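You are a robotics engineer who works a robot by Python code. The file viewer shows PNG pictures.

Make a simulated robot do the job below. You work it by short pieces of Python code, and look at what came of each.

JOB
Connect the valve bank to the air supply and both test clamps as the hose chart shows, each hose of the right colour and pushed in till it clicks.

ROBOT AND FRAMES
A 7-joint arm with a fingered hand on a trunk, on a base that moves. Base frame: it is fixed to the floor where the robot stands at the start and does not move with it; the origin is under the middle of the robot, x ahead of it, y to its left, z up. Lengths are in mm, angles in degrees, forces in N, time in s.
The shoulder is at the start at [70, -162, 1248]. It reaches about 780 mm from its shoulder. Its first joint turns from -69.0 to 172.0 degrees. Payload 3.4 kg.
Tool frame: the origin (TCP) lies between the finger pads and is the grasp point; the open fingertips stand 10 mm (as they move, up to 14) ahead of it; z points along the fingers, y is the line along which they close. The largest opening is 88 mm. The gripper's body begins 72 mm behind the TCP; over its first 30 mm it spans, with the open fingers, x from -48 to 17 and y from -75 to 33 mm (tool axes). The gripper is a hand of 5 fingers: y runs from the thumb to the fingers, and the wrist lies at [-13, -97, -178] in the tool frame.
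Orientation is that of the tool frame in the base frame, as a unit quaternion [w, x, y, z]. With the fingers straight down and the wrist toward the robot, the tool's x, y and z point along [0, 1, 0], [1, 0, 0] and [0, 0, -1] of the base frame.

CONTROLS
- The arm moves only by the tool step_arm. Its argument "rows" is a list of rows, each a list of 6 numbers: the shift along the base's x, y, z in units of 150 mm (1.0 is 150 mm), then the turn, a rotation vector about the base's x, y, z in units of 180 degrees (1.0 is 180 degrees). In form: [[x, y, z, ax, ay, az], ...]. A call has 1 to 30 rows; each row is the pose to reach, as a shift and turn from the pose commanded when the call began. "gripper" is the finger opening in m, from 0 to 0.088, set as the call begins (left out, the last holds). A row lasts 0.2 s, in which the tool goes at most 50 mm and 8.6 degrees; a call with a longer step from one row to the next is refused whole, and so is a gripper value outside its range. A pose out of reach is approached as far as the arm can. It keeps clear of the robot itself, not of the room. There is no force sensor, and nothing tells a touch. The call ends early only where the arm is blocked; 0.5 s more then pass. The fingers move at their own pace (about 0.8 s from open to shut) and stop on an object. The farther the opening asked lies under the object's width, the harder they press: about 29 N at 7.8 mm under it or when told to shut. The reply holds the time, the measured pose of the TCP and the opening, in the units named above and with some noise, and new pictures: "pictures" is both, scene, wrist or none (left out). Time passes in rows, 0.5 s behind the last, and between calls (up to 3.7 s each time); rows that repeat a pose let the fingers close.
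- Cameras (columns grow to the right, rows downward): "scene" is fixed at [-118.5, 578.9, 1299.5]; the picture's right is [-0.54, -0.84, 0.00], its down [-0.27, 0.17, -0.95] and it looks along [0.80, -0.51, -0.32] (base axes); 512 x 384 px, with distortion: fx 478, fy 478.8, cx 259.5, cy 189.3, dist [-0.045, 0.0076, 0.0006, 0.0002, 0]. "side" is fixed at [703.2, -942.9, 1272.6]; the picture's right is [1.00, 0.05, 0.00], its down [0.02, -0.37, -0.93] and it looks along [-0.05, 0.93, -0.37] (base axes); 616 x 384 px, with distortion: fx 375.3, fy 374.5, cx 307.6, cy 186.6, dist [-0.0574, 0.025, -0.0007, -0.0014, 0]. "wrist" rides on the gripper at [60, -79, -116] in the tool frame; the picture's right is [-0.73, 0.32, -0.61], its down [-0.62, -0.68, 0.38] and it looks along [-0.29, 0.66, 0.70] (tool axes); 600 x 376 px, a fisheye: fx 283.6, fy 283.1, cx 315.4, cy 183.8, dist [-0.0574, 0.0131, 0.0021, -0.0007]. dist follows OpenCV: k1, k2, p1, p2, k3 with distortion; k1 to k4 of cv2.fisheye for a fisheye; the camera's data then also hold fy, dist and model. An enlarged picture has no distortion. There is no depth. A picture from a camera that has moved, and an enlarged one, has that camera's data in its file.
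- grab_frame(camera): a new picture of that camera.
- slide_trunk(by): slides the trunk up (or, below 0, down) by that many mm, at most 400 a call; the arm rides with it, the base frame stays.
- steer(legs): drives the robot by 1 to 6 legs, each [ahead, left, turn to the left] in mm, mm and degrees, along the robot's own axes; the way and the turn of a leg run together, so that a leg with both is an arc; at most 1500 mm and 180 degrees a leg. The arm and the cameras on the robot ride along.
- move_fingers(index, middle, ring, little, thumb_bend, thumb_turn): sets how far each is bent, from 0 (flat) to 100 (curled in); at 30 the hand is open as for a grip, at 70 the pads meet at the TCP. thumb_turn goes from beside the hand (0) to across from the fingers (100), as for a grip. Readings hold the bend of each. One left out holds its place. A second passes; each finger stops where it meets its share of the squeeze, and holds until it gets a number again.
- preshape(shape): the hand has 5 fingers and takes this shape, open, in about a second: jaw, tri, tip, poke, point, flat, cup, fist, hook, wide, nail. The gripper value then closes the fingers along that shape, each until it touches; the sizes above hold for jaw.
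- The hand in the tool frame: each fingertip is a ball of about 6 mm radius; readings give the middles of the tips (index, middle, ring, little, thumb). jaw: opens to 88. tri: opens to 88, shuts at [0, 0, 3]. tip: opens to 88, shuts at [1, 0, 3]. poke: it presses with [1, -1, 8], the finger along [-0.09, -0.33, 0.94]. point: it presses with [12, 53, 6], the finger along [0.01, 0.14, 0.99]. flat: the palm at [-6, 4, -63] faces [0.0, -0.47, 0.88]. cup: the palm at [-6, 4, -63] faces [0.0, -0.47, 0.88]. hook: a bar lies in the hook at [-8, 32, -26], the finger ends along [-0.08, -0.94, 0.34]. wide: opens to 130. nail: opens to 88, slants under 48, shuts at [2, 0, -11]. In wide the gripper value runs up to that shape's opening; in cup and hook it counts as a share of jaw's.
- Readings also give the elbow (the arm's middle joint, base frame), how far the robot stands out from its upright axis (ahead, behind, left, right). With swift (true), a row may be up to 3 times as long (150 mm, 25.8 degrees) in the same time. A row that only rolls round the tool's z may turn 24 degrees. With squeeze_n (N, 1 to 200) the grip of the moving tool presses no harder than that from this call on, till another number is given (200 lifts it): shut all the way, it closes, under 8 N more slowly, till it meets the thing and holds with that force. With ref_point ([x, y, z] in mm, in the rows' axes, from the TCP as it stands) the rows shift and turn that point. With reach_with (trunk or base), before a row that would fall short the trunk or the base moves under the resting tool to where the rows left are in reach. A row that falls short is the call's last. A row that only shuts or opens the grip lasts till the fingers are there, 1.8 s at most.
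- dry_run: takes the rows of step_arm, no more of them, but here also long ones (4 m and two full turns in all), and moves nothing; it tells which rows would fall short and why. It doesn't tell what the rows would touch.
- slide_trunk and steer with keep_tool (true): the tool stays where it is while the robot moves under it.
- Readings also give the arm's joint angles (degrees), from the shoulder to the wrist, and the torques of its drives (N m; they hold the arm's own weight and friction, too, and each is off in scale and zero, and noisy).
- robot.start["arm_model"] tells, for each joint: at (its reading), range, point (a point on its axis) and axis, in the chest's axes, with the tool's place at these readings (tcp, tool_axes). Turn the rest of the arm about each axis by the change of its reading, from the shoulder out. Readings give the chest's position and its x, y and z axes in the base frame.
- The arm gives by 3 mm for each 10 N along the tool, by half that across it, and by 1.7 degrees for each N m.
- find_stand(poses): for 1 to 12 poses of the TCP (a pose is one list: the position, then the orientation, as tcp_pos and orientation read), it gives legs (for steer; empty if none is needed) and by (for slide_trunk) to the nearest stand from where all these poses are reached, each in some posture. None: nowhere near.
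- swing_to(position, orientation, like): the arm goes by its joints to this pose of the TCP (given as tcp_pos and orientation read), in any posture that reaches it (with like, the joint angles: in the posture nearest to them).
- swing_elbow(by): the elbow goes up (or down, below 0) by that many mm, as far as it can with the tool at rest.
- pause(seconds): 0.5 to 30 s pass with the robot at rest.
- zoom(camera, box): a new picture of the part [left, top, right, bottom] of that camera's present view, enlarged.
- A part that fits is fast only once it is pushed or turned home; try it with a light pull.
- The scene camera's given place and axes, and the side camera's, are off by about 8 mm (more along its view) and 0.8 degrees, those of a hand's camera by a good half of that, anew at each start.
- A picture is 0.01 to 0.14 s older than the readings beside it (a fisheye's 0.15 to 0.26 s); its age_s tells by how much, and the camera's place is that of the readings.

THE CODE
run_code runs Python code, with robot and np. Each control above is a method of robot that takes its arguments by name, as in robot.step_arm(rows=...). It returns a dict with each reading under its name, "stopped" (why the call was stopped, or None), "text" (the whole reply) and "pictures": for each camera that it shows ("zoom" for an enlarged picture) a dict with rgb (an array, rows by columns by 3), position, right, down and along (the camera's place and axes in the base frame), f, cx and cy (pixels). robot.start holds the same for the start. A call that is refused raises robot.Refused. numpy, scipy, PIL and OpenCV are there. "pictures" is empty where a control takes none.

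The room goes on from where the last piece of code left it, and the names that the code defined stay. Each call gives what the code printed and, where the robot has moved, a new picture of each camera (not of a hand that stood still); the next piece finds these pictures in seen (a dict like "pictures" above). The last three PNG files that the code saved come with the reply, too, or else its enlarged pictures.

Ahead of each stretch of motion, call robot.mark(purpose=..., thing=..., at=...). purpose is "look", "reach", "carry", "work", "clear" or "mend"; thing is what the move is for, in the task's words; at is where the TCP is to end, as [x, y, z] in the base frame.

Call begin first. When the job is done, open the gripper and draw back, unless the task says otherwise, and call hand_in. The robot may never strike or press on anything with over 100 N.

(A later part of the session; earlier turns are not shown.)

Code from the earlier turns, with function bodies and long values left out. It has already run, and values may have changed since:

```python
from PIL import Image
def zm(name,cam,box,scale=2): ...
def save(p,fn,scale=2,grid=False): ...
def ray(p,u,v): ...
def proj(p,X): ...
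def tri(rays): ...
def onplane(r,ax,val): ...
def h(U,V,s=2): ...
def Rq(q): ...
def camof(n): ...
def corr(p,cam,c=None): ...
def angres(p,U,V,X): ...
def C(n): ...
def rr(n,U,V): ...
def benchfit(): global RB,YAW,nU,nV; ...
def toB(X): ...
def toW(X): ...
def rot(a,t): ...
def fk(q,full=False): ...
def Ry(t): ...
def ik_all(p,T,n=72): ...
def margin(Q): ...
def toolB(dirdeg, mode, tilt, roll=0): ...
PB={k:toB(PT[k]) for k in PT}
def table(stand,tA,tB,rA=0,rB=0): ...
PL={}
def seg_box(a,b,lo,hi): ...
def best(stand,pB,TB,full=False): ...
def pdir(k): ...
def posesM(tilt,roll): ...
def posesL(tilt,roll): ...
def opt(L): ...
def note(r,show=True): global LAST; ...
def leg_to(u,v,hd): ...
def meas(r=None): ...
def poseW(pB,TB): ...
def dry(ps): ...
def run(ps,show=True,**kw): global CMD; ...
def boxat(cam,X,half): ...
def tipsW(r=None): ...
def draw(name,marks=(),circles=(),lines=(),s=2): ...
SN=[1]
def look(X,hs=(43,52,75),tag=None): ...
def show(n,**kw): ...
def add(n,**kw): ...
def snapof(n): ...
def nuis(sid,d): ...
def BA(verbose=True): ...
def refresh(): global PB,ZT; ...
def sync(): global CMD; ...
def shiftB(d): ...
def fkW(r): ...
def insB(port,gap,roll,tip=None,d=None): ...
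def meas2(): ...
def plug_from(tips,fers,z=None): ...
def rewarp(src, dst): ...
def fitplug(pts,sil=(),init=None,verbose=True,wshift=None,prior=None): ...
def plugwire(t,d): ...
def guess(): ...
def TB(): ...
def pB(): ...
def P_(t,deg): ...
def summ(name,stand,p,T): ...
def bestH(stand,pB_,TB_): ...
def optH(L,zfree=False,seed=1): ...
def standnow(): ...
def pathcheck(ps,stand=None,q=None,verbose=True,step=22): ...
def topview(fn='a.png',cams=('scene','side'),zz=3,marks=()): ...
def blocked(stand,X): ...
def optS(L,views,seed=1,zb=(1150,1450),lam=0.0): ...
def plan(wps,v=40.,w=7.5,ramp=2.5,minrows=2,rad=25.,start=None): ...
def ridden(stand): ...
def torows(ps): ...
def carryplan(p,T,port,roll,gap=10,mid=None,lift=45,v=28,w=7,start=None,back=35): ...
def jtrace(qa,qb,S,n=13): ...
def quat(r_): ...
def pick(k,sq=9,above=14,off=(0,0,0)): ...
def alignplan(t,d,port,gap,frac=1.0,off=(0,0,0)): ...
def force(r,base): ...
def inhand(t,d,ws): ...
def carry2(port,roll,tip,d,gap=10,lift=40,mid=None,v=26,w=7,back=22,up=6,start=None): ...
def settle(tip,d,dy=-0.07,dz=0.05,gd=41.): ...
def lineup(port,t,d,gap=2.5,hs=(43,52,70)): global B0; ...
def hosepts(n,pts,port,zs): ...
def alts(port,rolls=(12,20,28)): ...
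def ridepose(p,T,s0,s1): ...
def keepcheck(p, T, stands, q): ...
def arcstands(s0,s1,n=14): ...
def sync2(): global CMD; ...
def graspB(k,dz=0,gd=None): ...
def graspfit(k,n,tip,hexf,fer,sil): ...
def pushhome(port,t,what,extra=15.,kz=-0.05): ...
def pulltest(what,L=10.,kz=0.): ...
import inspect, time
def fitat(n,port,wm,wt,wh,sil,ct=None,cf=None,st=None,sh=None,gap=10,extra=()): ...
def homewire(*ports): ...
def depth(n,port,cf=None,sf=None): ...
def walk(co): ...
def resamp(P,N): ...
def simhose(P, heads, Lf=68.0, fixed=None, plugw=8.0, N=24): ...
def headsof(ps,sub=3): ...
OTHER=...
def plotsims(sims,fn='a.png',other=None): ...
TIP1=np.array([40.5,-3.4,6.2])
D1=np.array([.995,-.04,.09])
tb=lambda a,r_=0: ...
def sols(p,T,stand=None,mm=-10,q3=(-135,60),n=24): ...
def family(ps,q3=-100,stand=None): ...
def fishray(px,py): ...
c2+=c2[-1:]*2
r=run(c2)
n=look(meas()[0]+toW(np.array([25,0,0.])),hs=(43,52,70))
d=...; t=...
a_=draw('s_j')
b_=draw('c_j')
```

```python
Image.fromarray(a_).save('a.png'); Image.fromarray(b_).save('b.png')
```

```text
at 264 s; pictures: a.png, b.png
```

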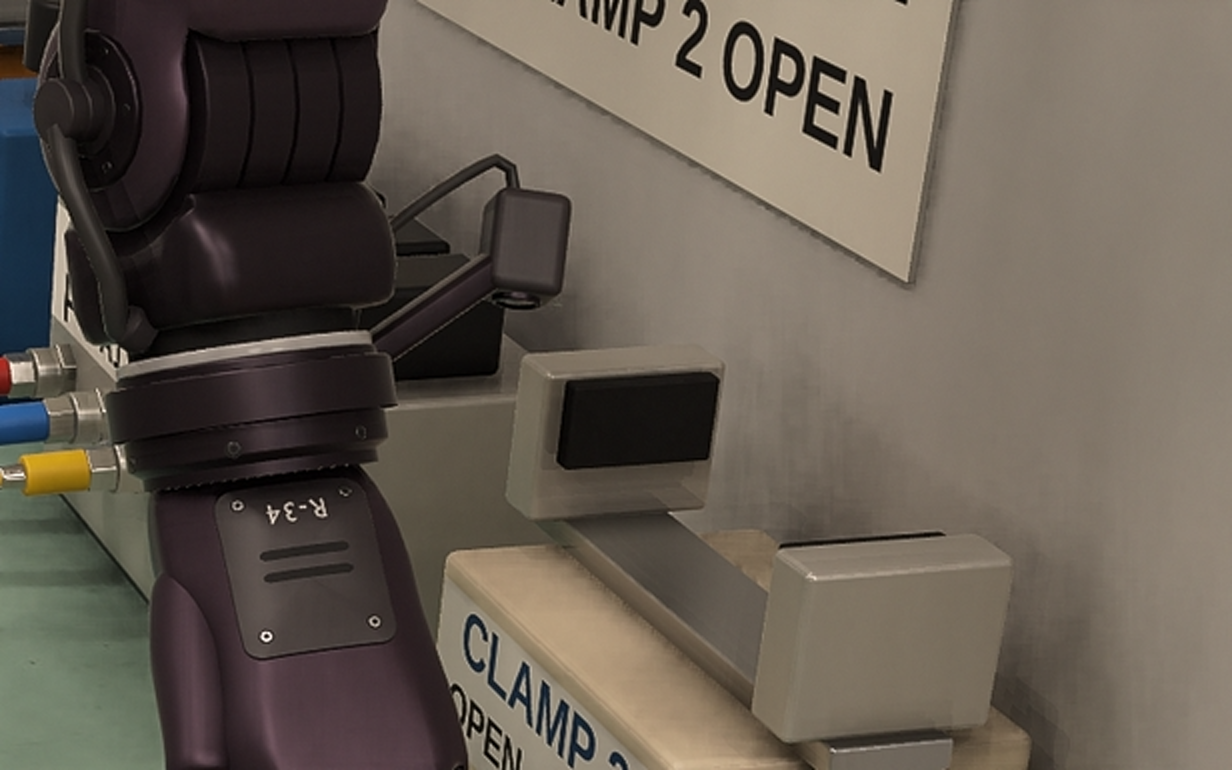

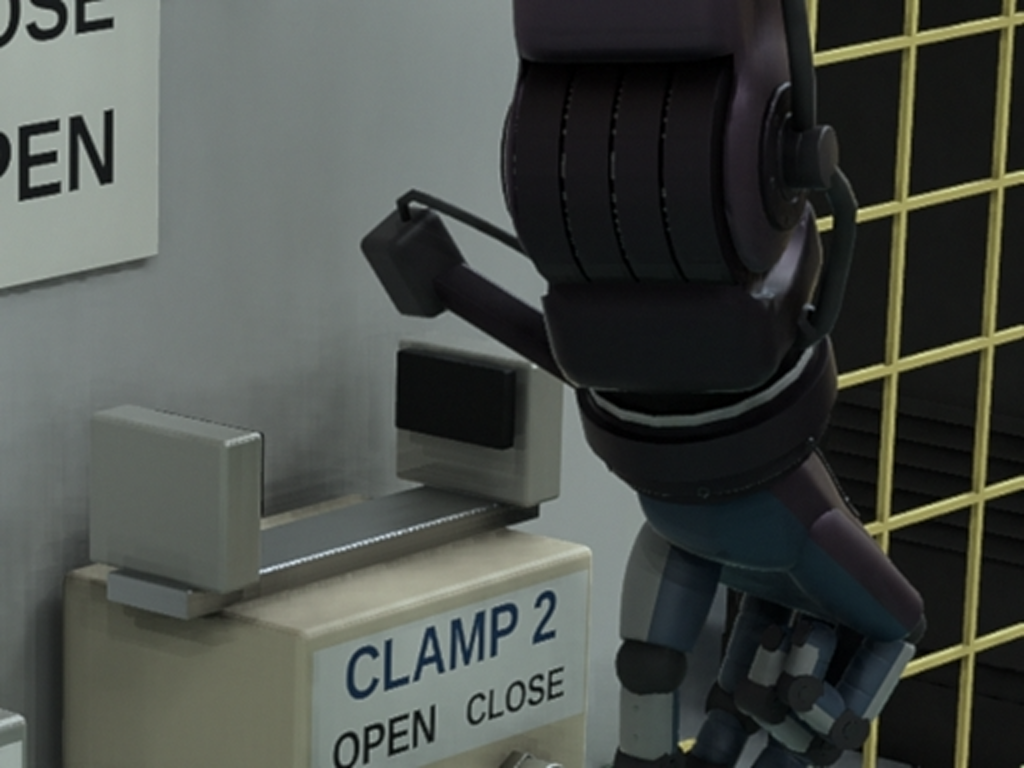

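```python
print('left jaw front top',toB(tri([rr('s_j',535,375),rr('c_j',260,433)])[0]),'right jaw',toB(tri([rr('s_j',800,578),rr('c_j',560,365)])[0]))
t,d,ws=fitat(92,'C2C',(303,387),(351,418),(539,523),[(748,521),(962,645),(648,707),(758,766)],ct=(435,381),cf=(611,430),st=(712,386),sh=(646,393),extra=[('s92',437,409,52)],gap=3)
```

```text
left jaw front top [ 849.19 -355.04  988.69] right jaw [ 850.61 -482.35  986.83]
tip [ 814.2  -441.44  876.93] yaw,pitch [-0.06  0.01] wshift [0.41 1.65 0.89] sd [0.16 0.23 0.24 0.34 0.4 ] maxres 2.7
tip-port [-2.27  0.19  0.69] inhand (array([40.72, -3.07,  8.99]), array([ 0.99, -0.07,  0.12]))
at 264 s; pictures: a.png, b.png, c.png
```

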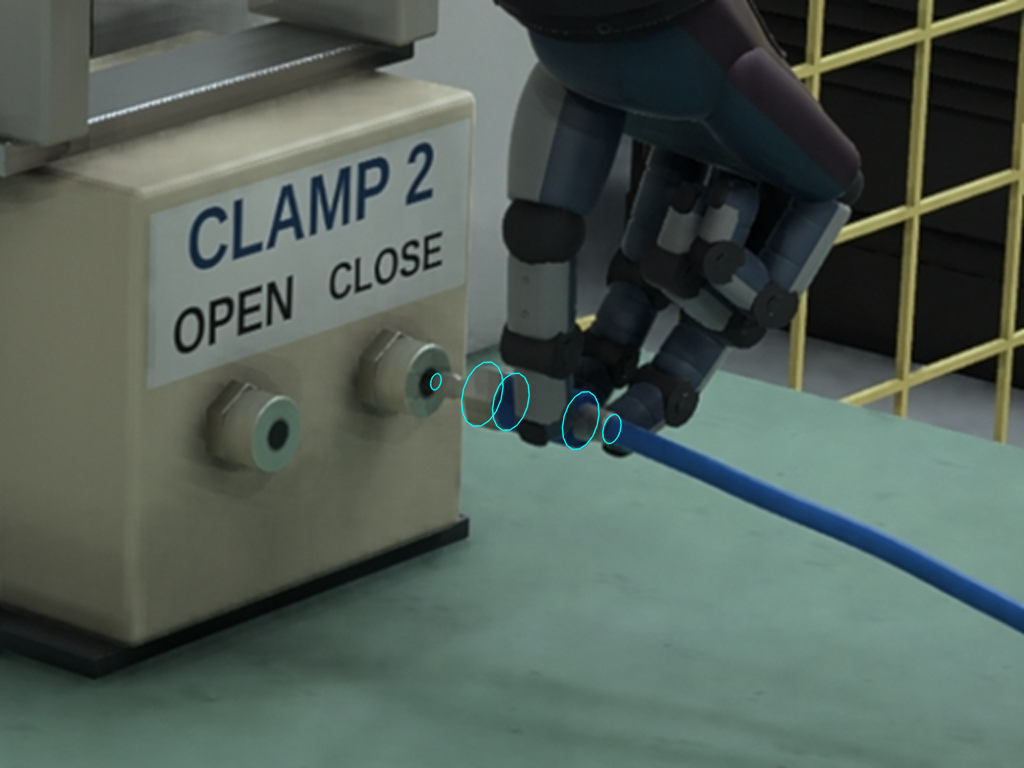

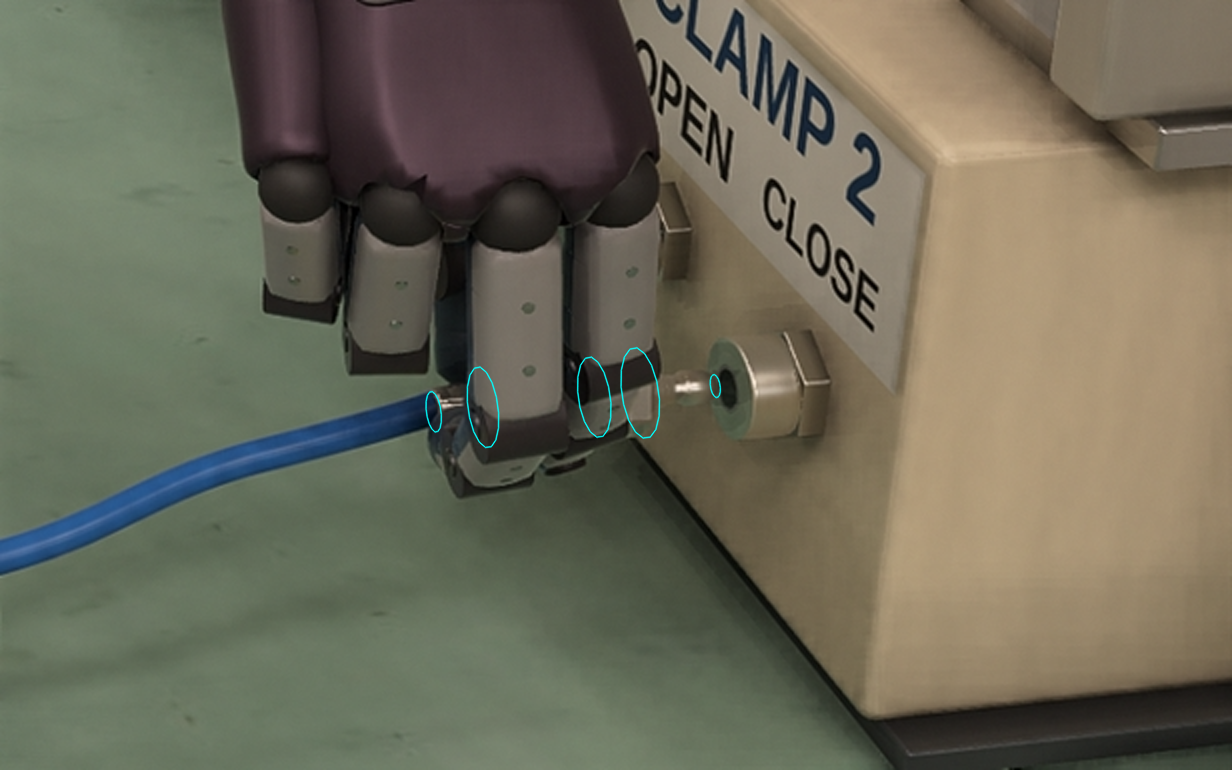

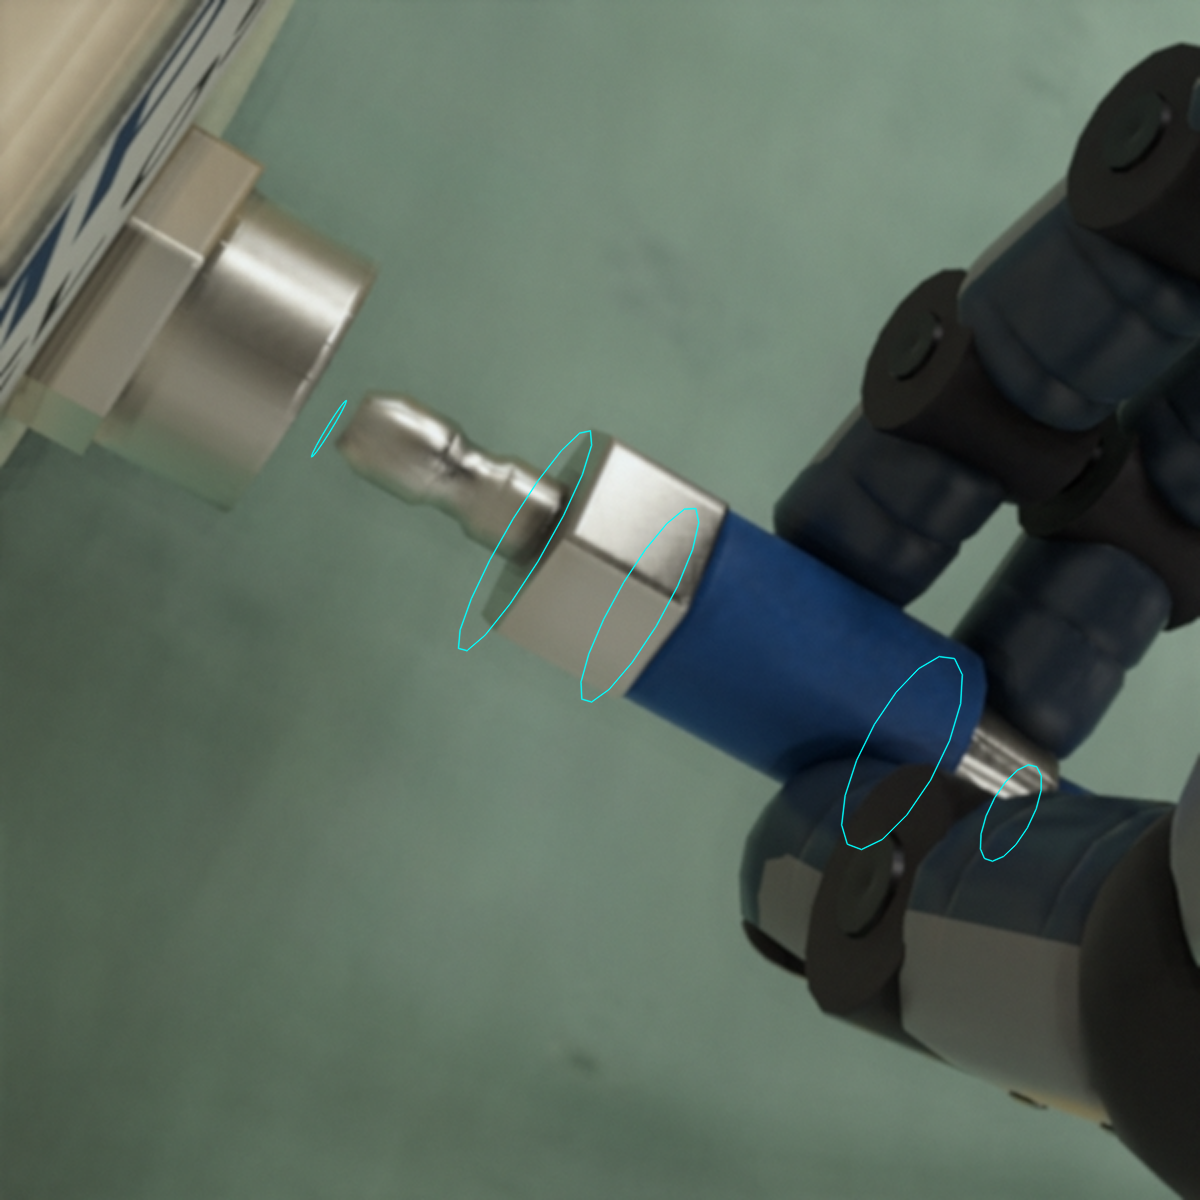

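```python
pushhome('C2C',t,'push the blue hose plug into clamp 2 CLOSE till it clicks',extra=19.,kz=-0.03); show(SN[0],lines=homewire('C2C'))
```

```text
t 265.1 stopped None tcpB [ 778.86 -443.53  879.7 ] w 8.0 q [16.8, 79.3, -108.4, 83.3, -133.5, 27.0, 22.3]
  err pos [-0.49 -1.59  0.66] rot [-0.05  0.13 -0.19]
[[7.7, 9.8, 3.0], [-7.0, 6.7, 3.1], [-21.2, -3.5, -54.9], [-31.1, -4.6, -60.2], [0.2, -12.0, 2.7]] [1.73, 11.54, 0.77, -1.09, -0.07, 0.21, 0.03] [ 1.63 -1.4  -5.47]
t 266.7 stopped None tcpB [ 792.1  -444.34  878.9 ] w 8.0 q [18.4, 78.7, -109.2, 79.2, -125.5, 25.4, 13.8]
  err pos [-6.25 -2.4   0.43] rot [-0.12  0.38 -0.28]
[[7.7, 9.8, 3.0], [-8.2, 7.7, 3.2], [-21.2, -3.5, -54.9], [-31.1, -4.6, -60.2], [-2.8, -10.8, 1.7]] [4.84, 14.3, 3.45, -4.47, -0.77, 0.23, 0.27] [11.57  1.67  0.75]
93
at 267 s; pictures: scene, wrist, side, a.png, b.png, c.png
```

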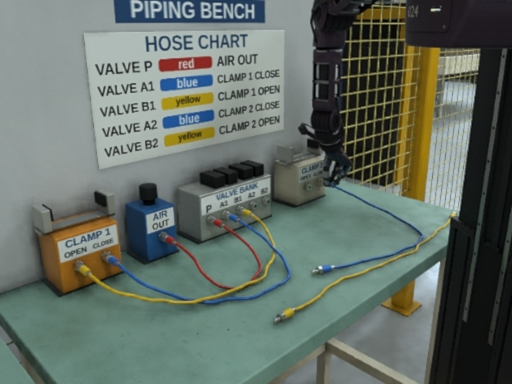

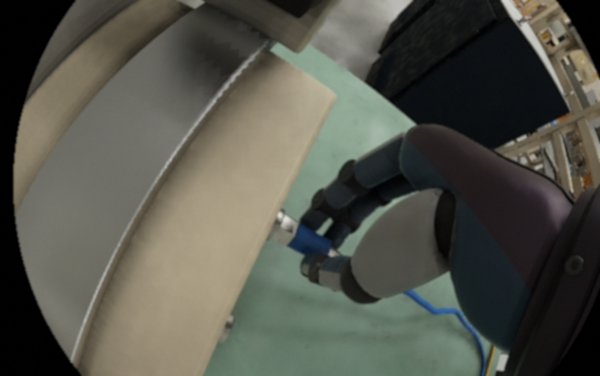

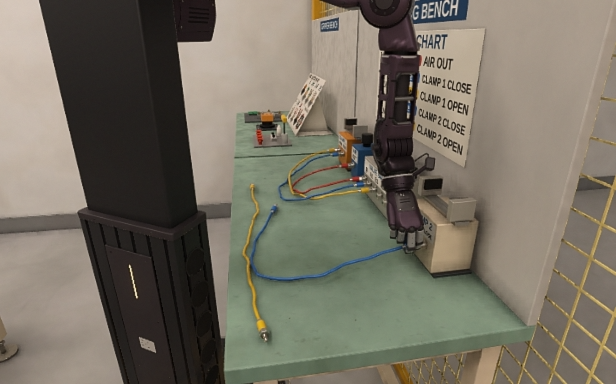

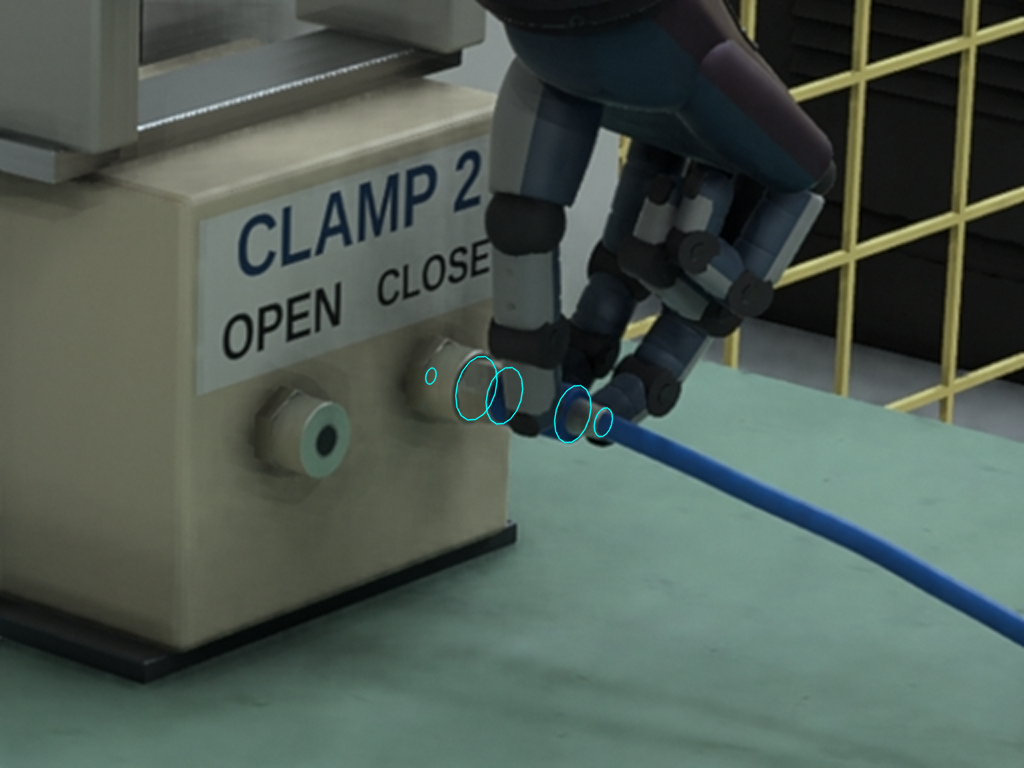

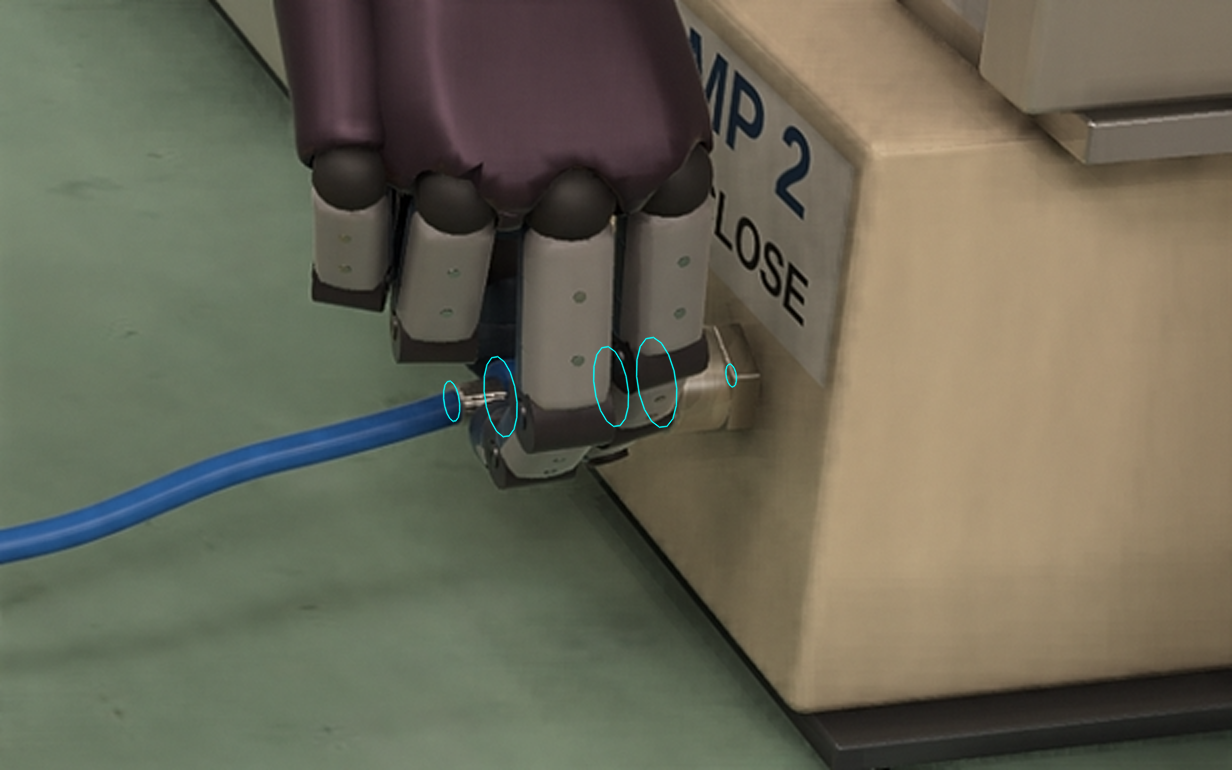

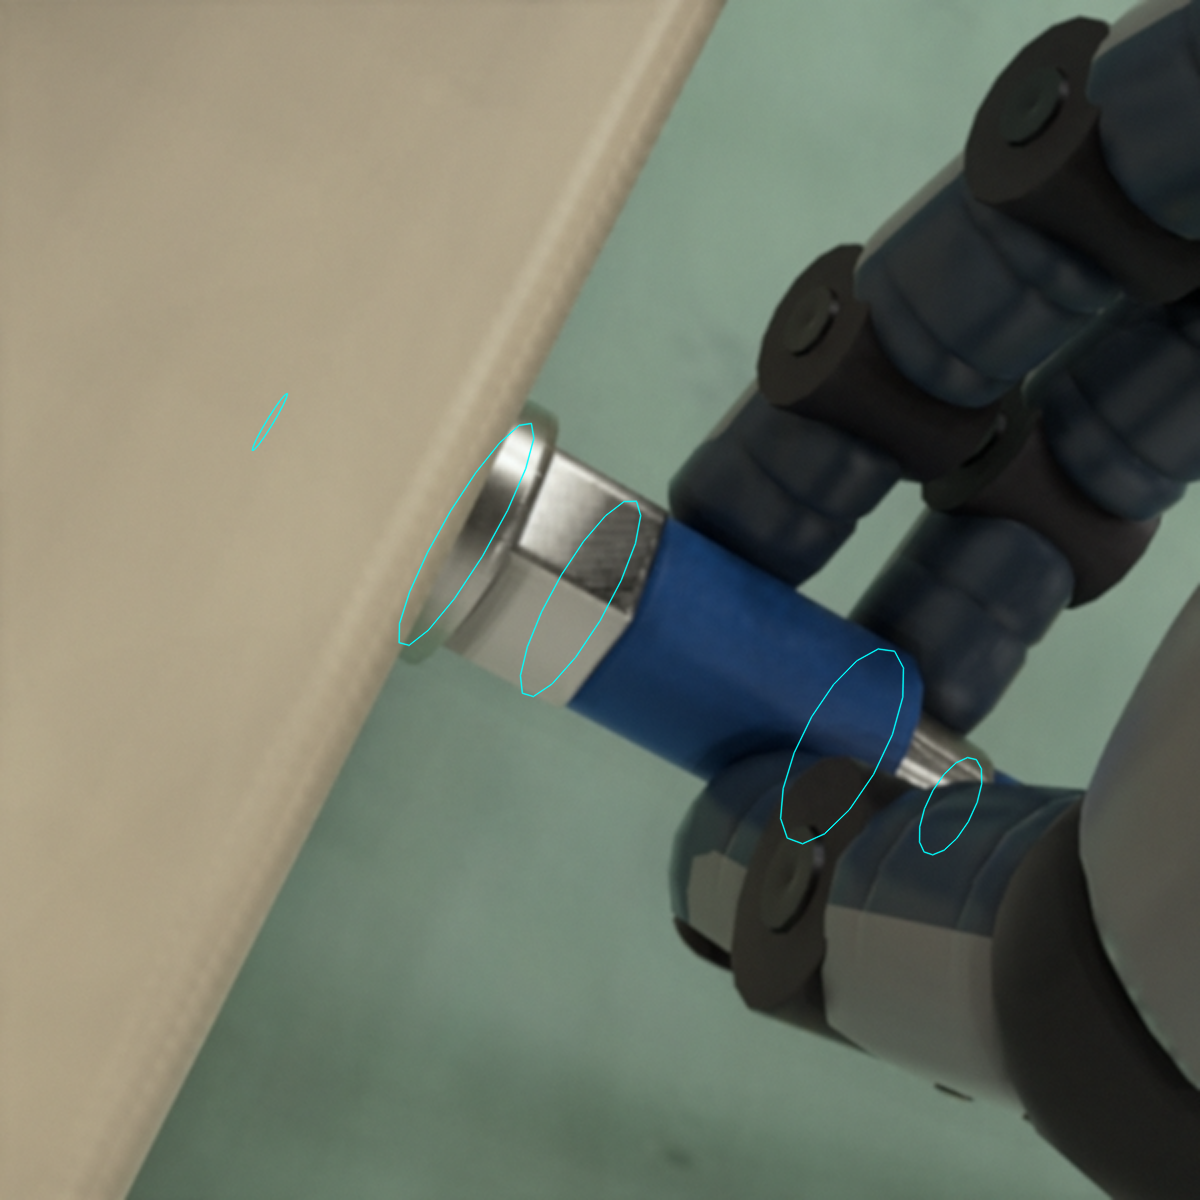

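```python
r=pulltest('the blue hose plug in clamp 2 CLOSE',L=15.)
n=look(meas()[0]+toW(np.array([18,0,0.])),hs=(43,52,70)); Image.fromarray(draw(f'w{n}',lines=homewire('C2C'))).save('c.png'); print(n)
n=look(toW(np.array([486,-580,829.])),hs=(43,52,70)); print(n)
Image.fromarray(draw(f'c{n}')).save('a.png'); Image.fromarray(draw(f's{n}')).save('b.png')
```

```text
t 268.5 stopped None tcpB [ 786.98 -442.06  878.5 ] w 6.2 q [17.0, 79.2, -108.0, 82.1, -131.8, 26.7, 20.4]
  err pos [ 3.62 -0.12  0.03] rot [-0.08 -0.1  -0.21]
[[8.2, 9.3, 4.3], [-7.7, 7.2, 3.2], [-20.9, -3.2, -55.5], [-31.1, -4.6, -60.2], [2.4, -11.2, 2.4]] [-0.76, 8.36, -0.45, 2.02, 0.33, -0.28, -0.15] [-5.42 -0.49 -5.26]
94
95
at 271 s; pictures: scene, wrist, side, c.png, a.png, b.png
```

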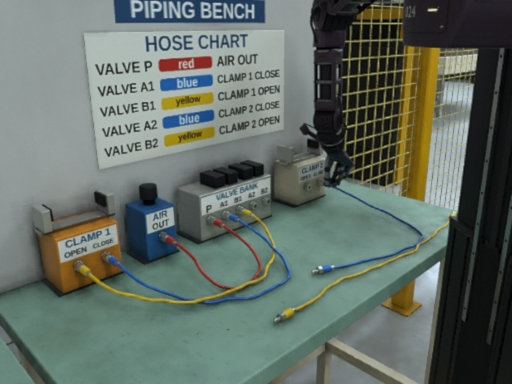

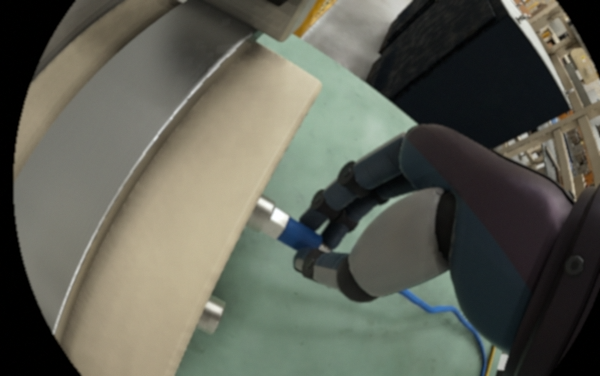

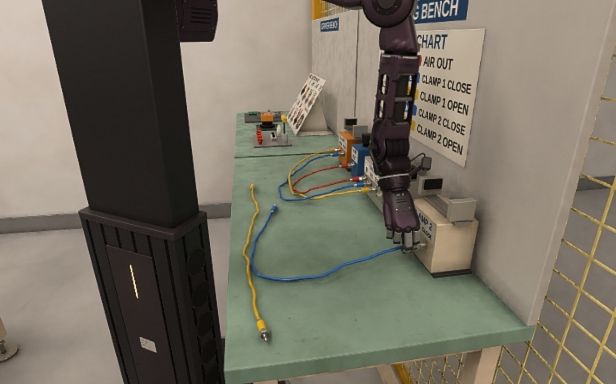

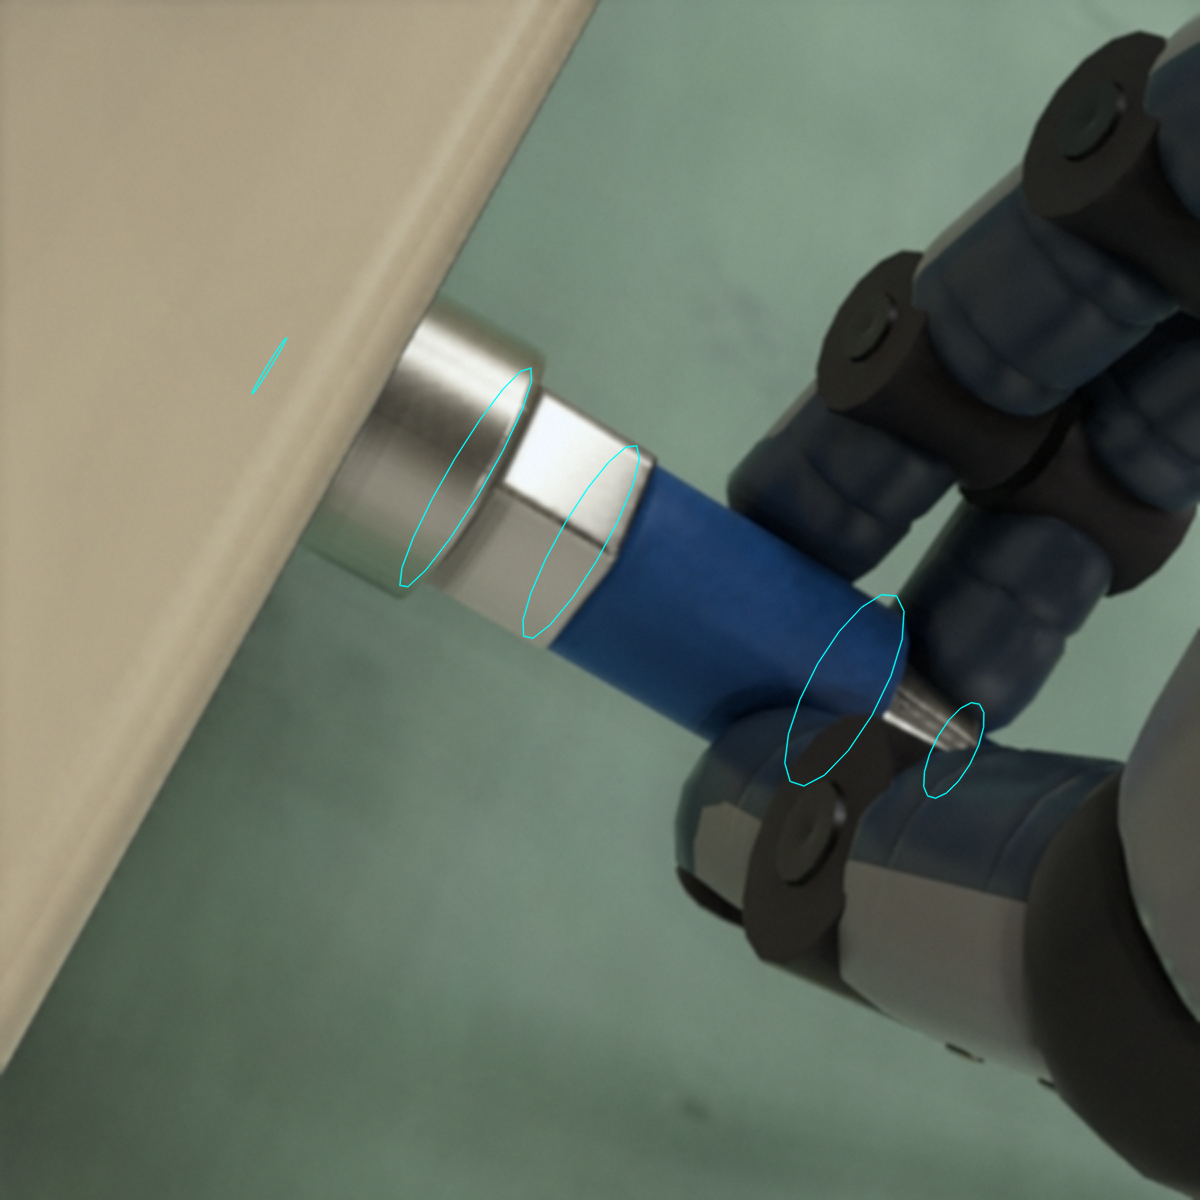

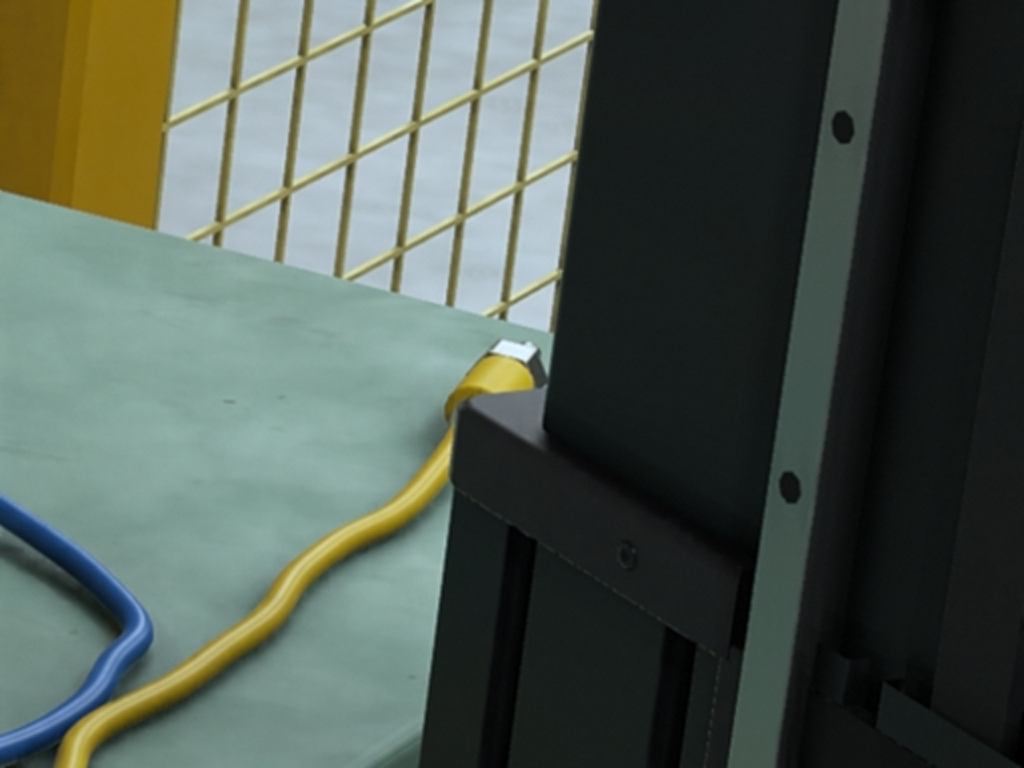

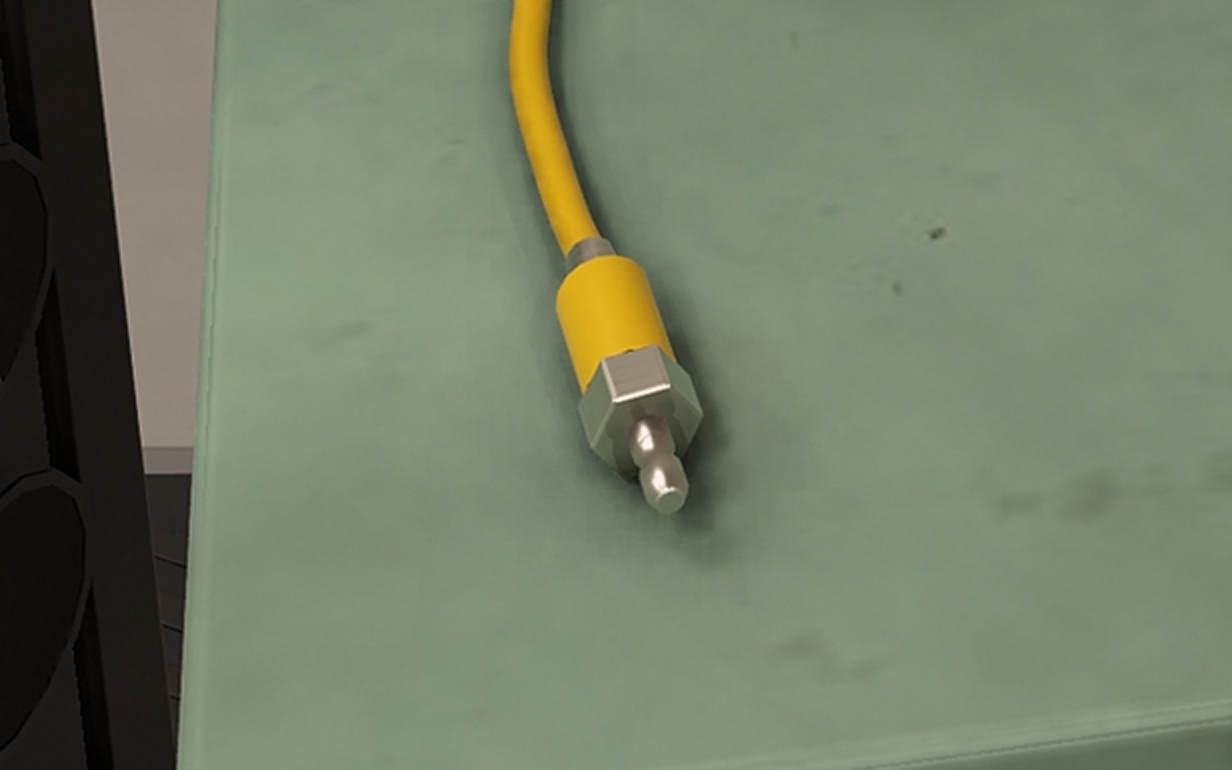

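```python
t,d,ws=fitplug([('c95',519,366,14),('s95',669,500,0),('s95',646,428,14),('s95',590,261,52)],
  sil=[('c95',470,373),('s95',564,335),('s95',660,315),('s95',576,370),('s95',672,350)],init=(np.array([489,-605,829.]),np.array([.12,-.99,0])))
PL['Y1R']=(t,d)
Image.fromarray(draw('s95',lines=plugwire(t,d))).save('b.png'); Image.fromarray(draw('c95',lines=plugwire(t,d))).save('c.png')
topview('a.png')
```

```text
tip [ 491.75 -604.51  830.56] yaw,pitch [-80.98   3.17] wshift [0. 0. 0.] sd [0.25 0.35 0.34 0.47 0.67] maxres 1.3
at 271 s; pictures: b.png, c.png, a.png
```

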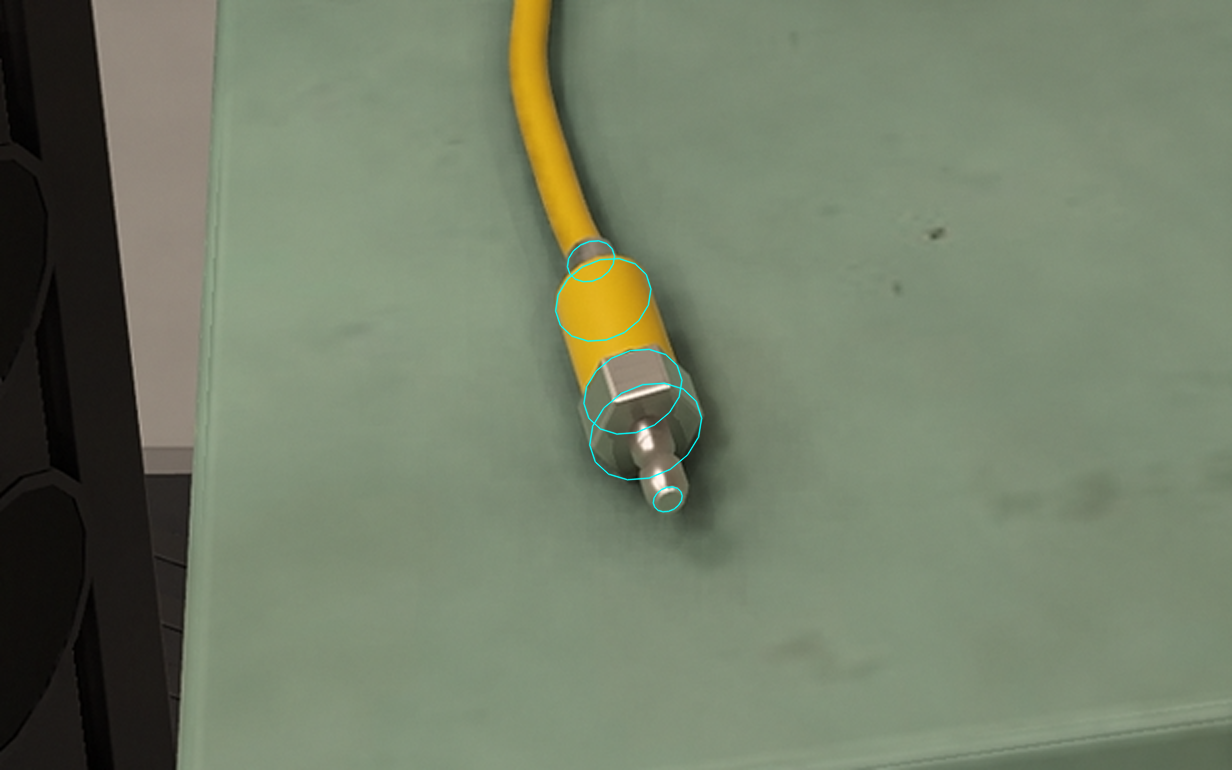

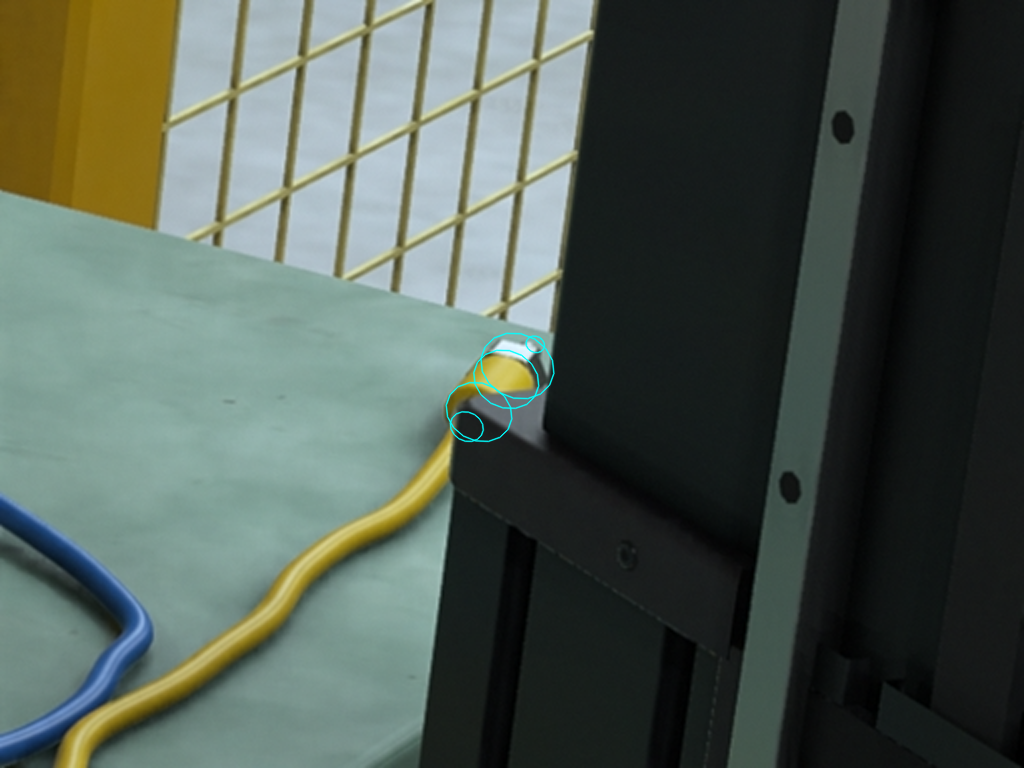

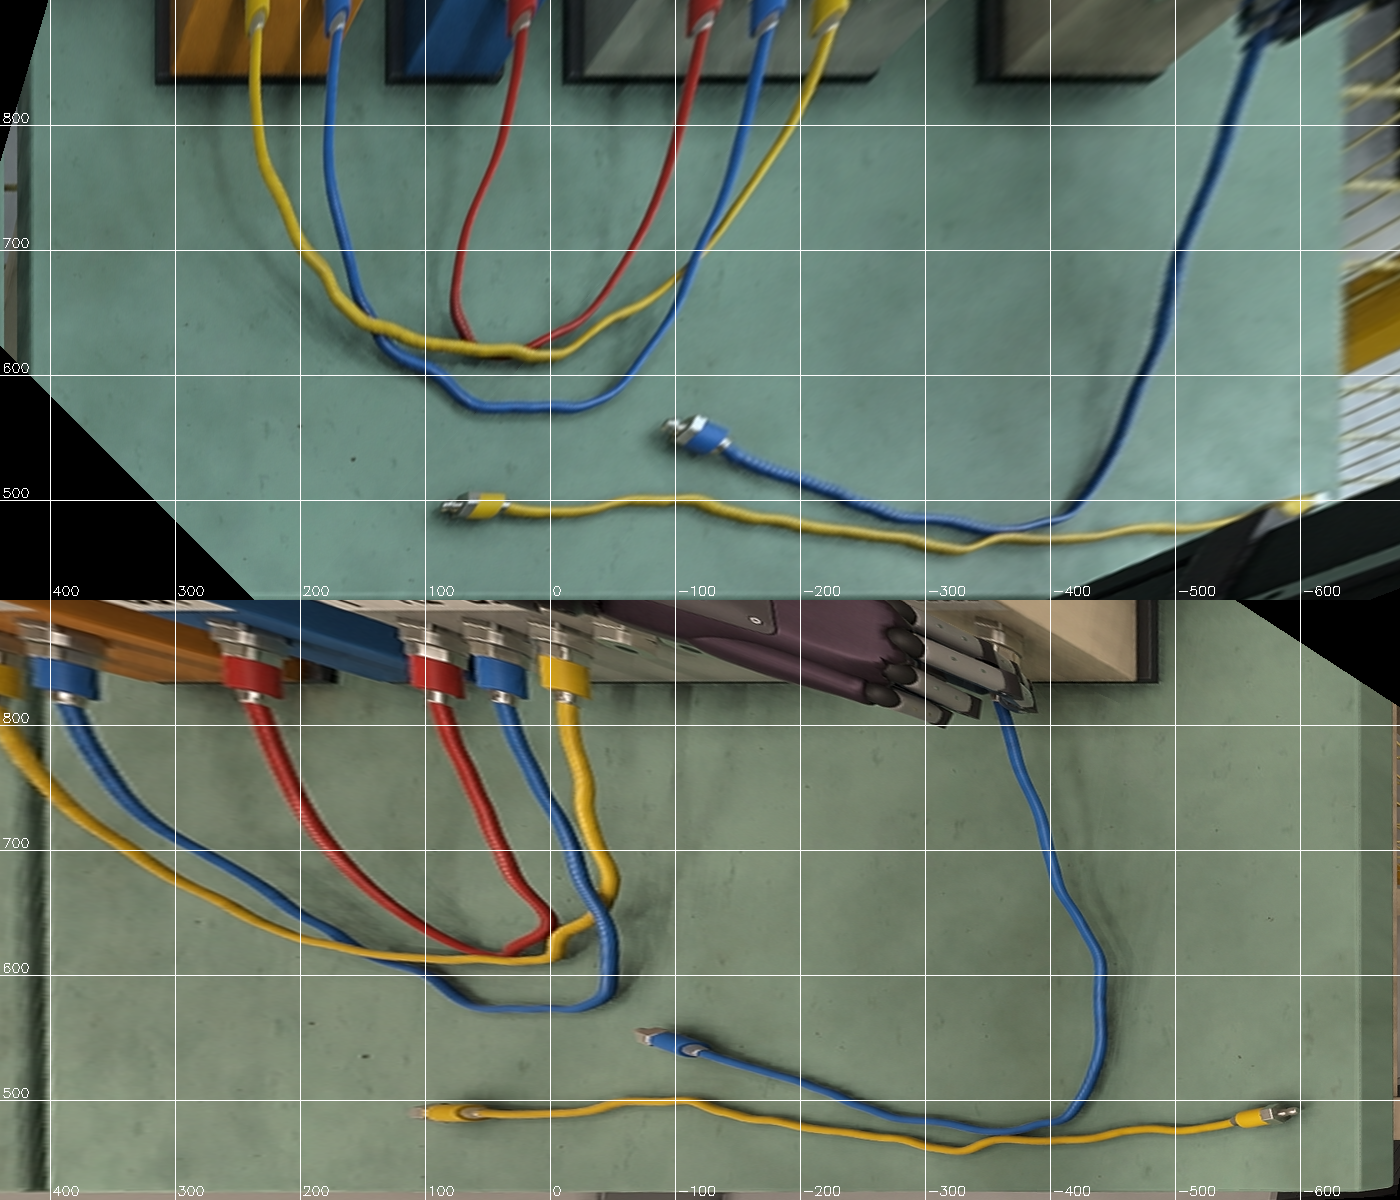

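```python
src=inspect.getsource(simhose).replace('2.2e5','EIw').replace('plugw=8.','plugw=8.,EIw=8e5'); exec(src)
k='Y1R'; pg,Tg=graspB(k,gd=43.5); pg=pg+[0.3,0,0]; print(pg,pdir(k))
OTHER2={'Bb':OTHER['Bb'],'Y2':OTHER['Y2'],'Ba':[(778,-442),(690,-452),(600,-455),(530,-443),(485,-410),(474,-365),(484,-270),(515,-195),(536,-131),(553,-82)]}
Y1P=[(484,-553),(476,-480),(468,-360),(459,-330),(470,-260),(484,-180),(500,-105),(498,-60),(488,0),(489,41)]
cands={'direct':[([620,-490,930],tb(-40,0))],
 'wall':[([520,-575,915],tb(-72,-4)),([650,-575,935],tb(-35,-12)),([725,-470,925],tb(-5,-2))],
 'right':[([500,-620,915],tb(-78,-4)),([640,-625,935],tb(-38,-12)),([725,-490,925],tb(-5,-2))]}
sims=[]
for nm,md in cands.items():
    cs,pI,TI=carry2('C2O',10,TIP1,D1,lift=45,mid=md,back=20,up=14,v=28,start=(pg,Tg))
    for Lf in (100,135):
        o=simhose(Y1P,headsof(cs),Lf=Lf); sims.append((o,cs)); f_=o[-1]; oo=np.argsort(f_[:,1])
        print(nm,len(cs),Lf,np.round(f_[-2:]).tolist(),'u at v=-115: end',np.interp(-115,f_[oo,1],f_[oo,0]).round(),'max',max(np.interp(-115,x[np.argsort(x[:,1]),1],x[np.argsort(x[:,1]),0]) for x in o).round(),'front',f_[:,0].min().round())
plotsims(sims,other=OTHER2)
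```

```text
[ 484.25 -561.77  830.54] -80.9792183317786
direct 20 100 [[492.0, 48.0], [489.0, 100.0]] u at v=-115: end 486.0 max 497.0 front 484.0
direct 20 135 [[491.0, 56.0], [494.0, 108.0]] u at v=-115: end 480.0 max 494.0 front 480.0
wall 23 100 [[490.0, 12.0], [490.0, 64.0]] u at v=-115: end 493.0 max 497.0 front 490.0
wall 23 135 [[490.0, 10.0], [490.0, 62.0]] u at v=-115: end 483.0 max 494.0 front 478.0
right 25 100 [[489.0, -33.0], [489.0, 19.0]] u at v=-115: end 490.0 max 497.0 front 484.0
right 25 135 [[488.0, -33.0], [491.0, 19.0]] u at v=-115: end 481.0 max 494.0 front 463.0
at 271 s; pictures: a.png
```

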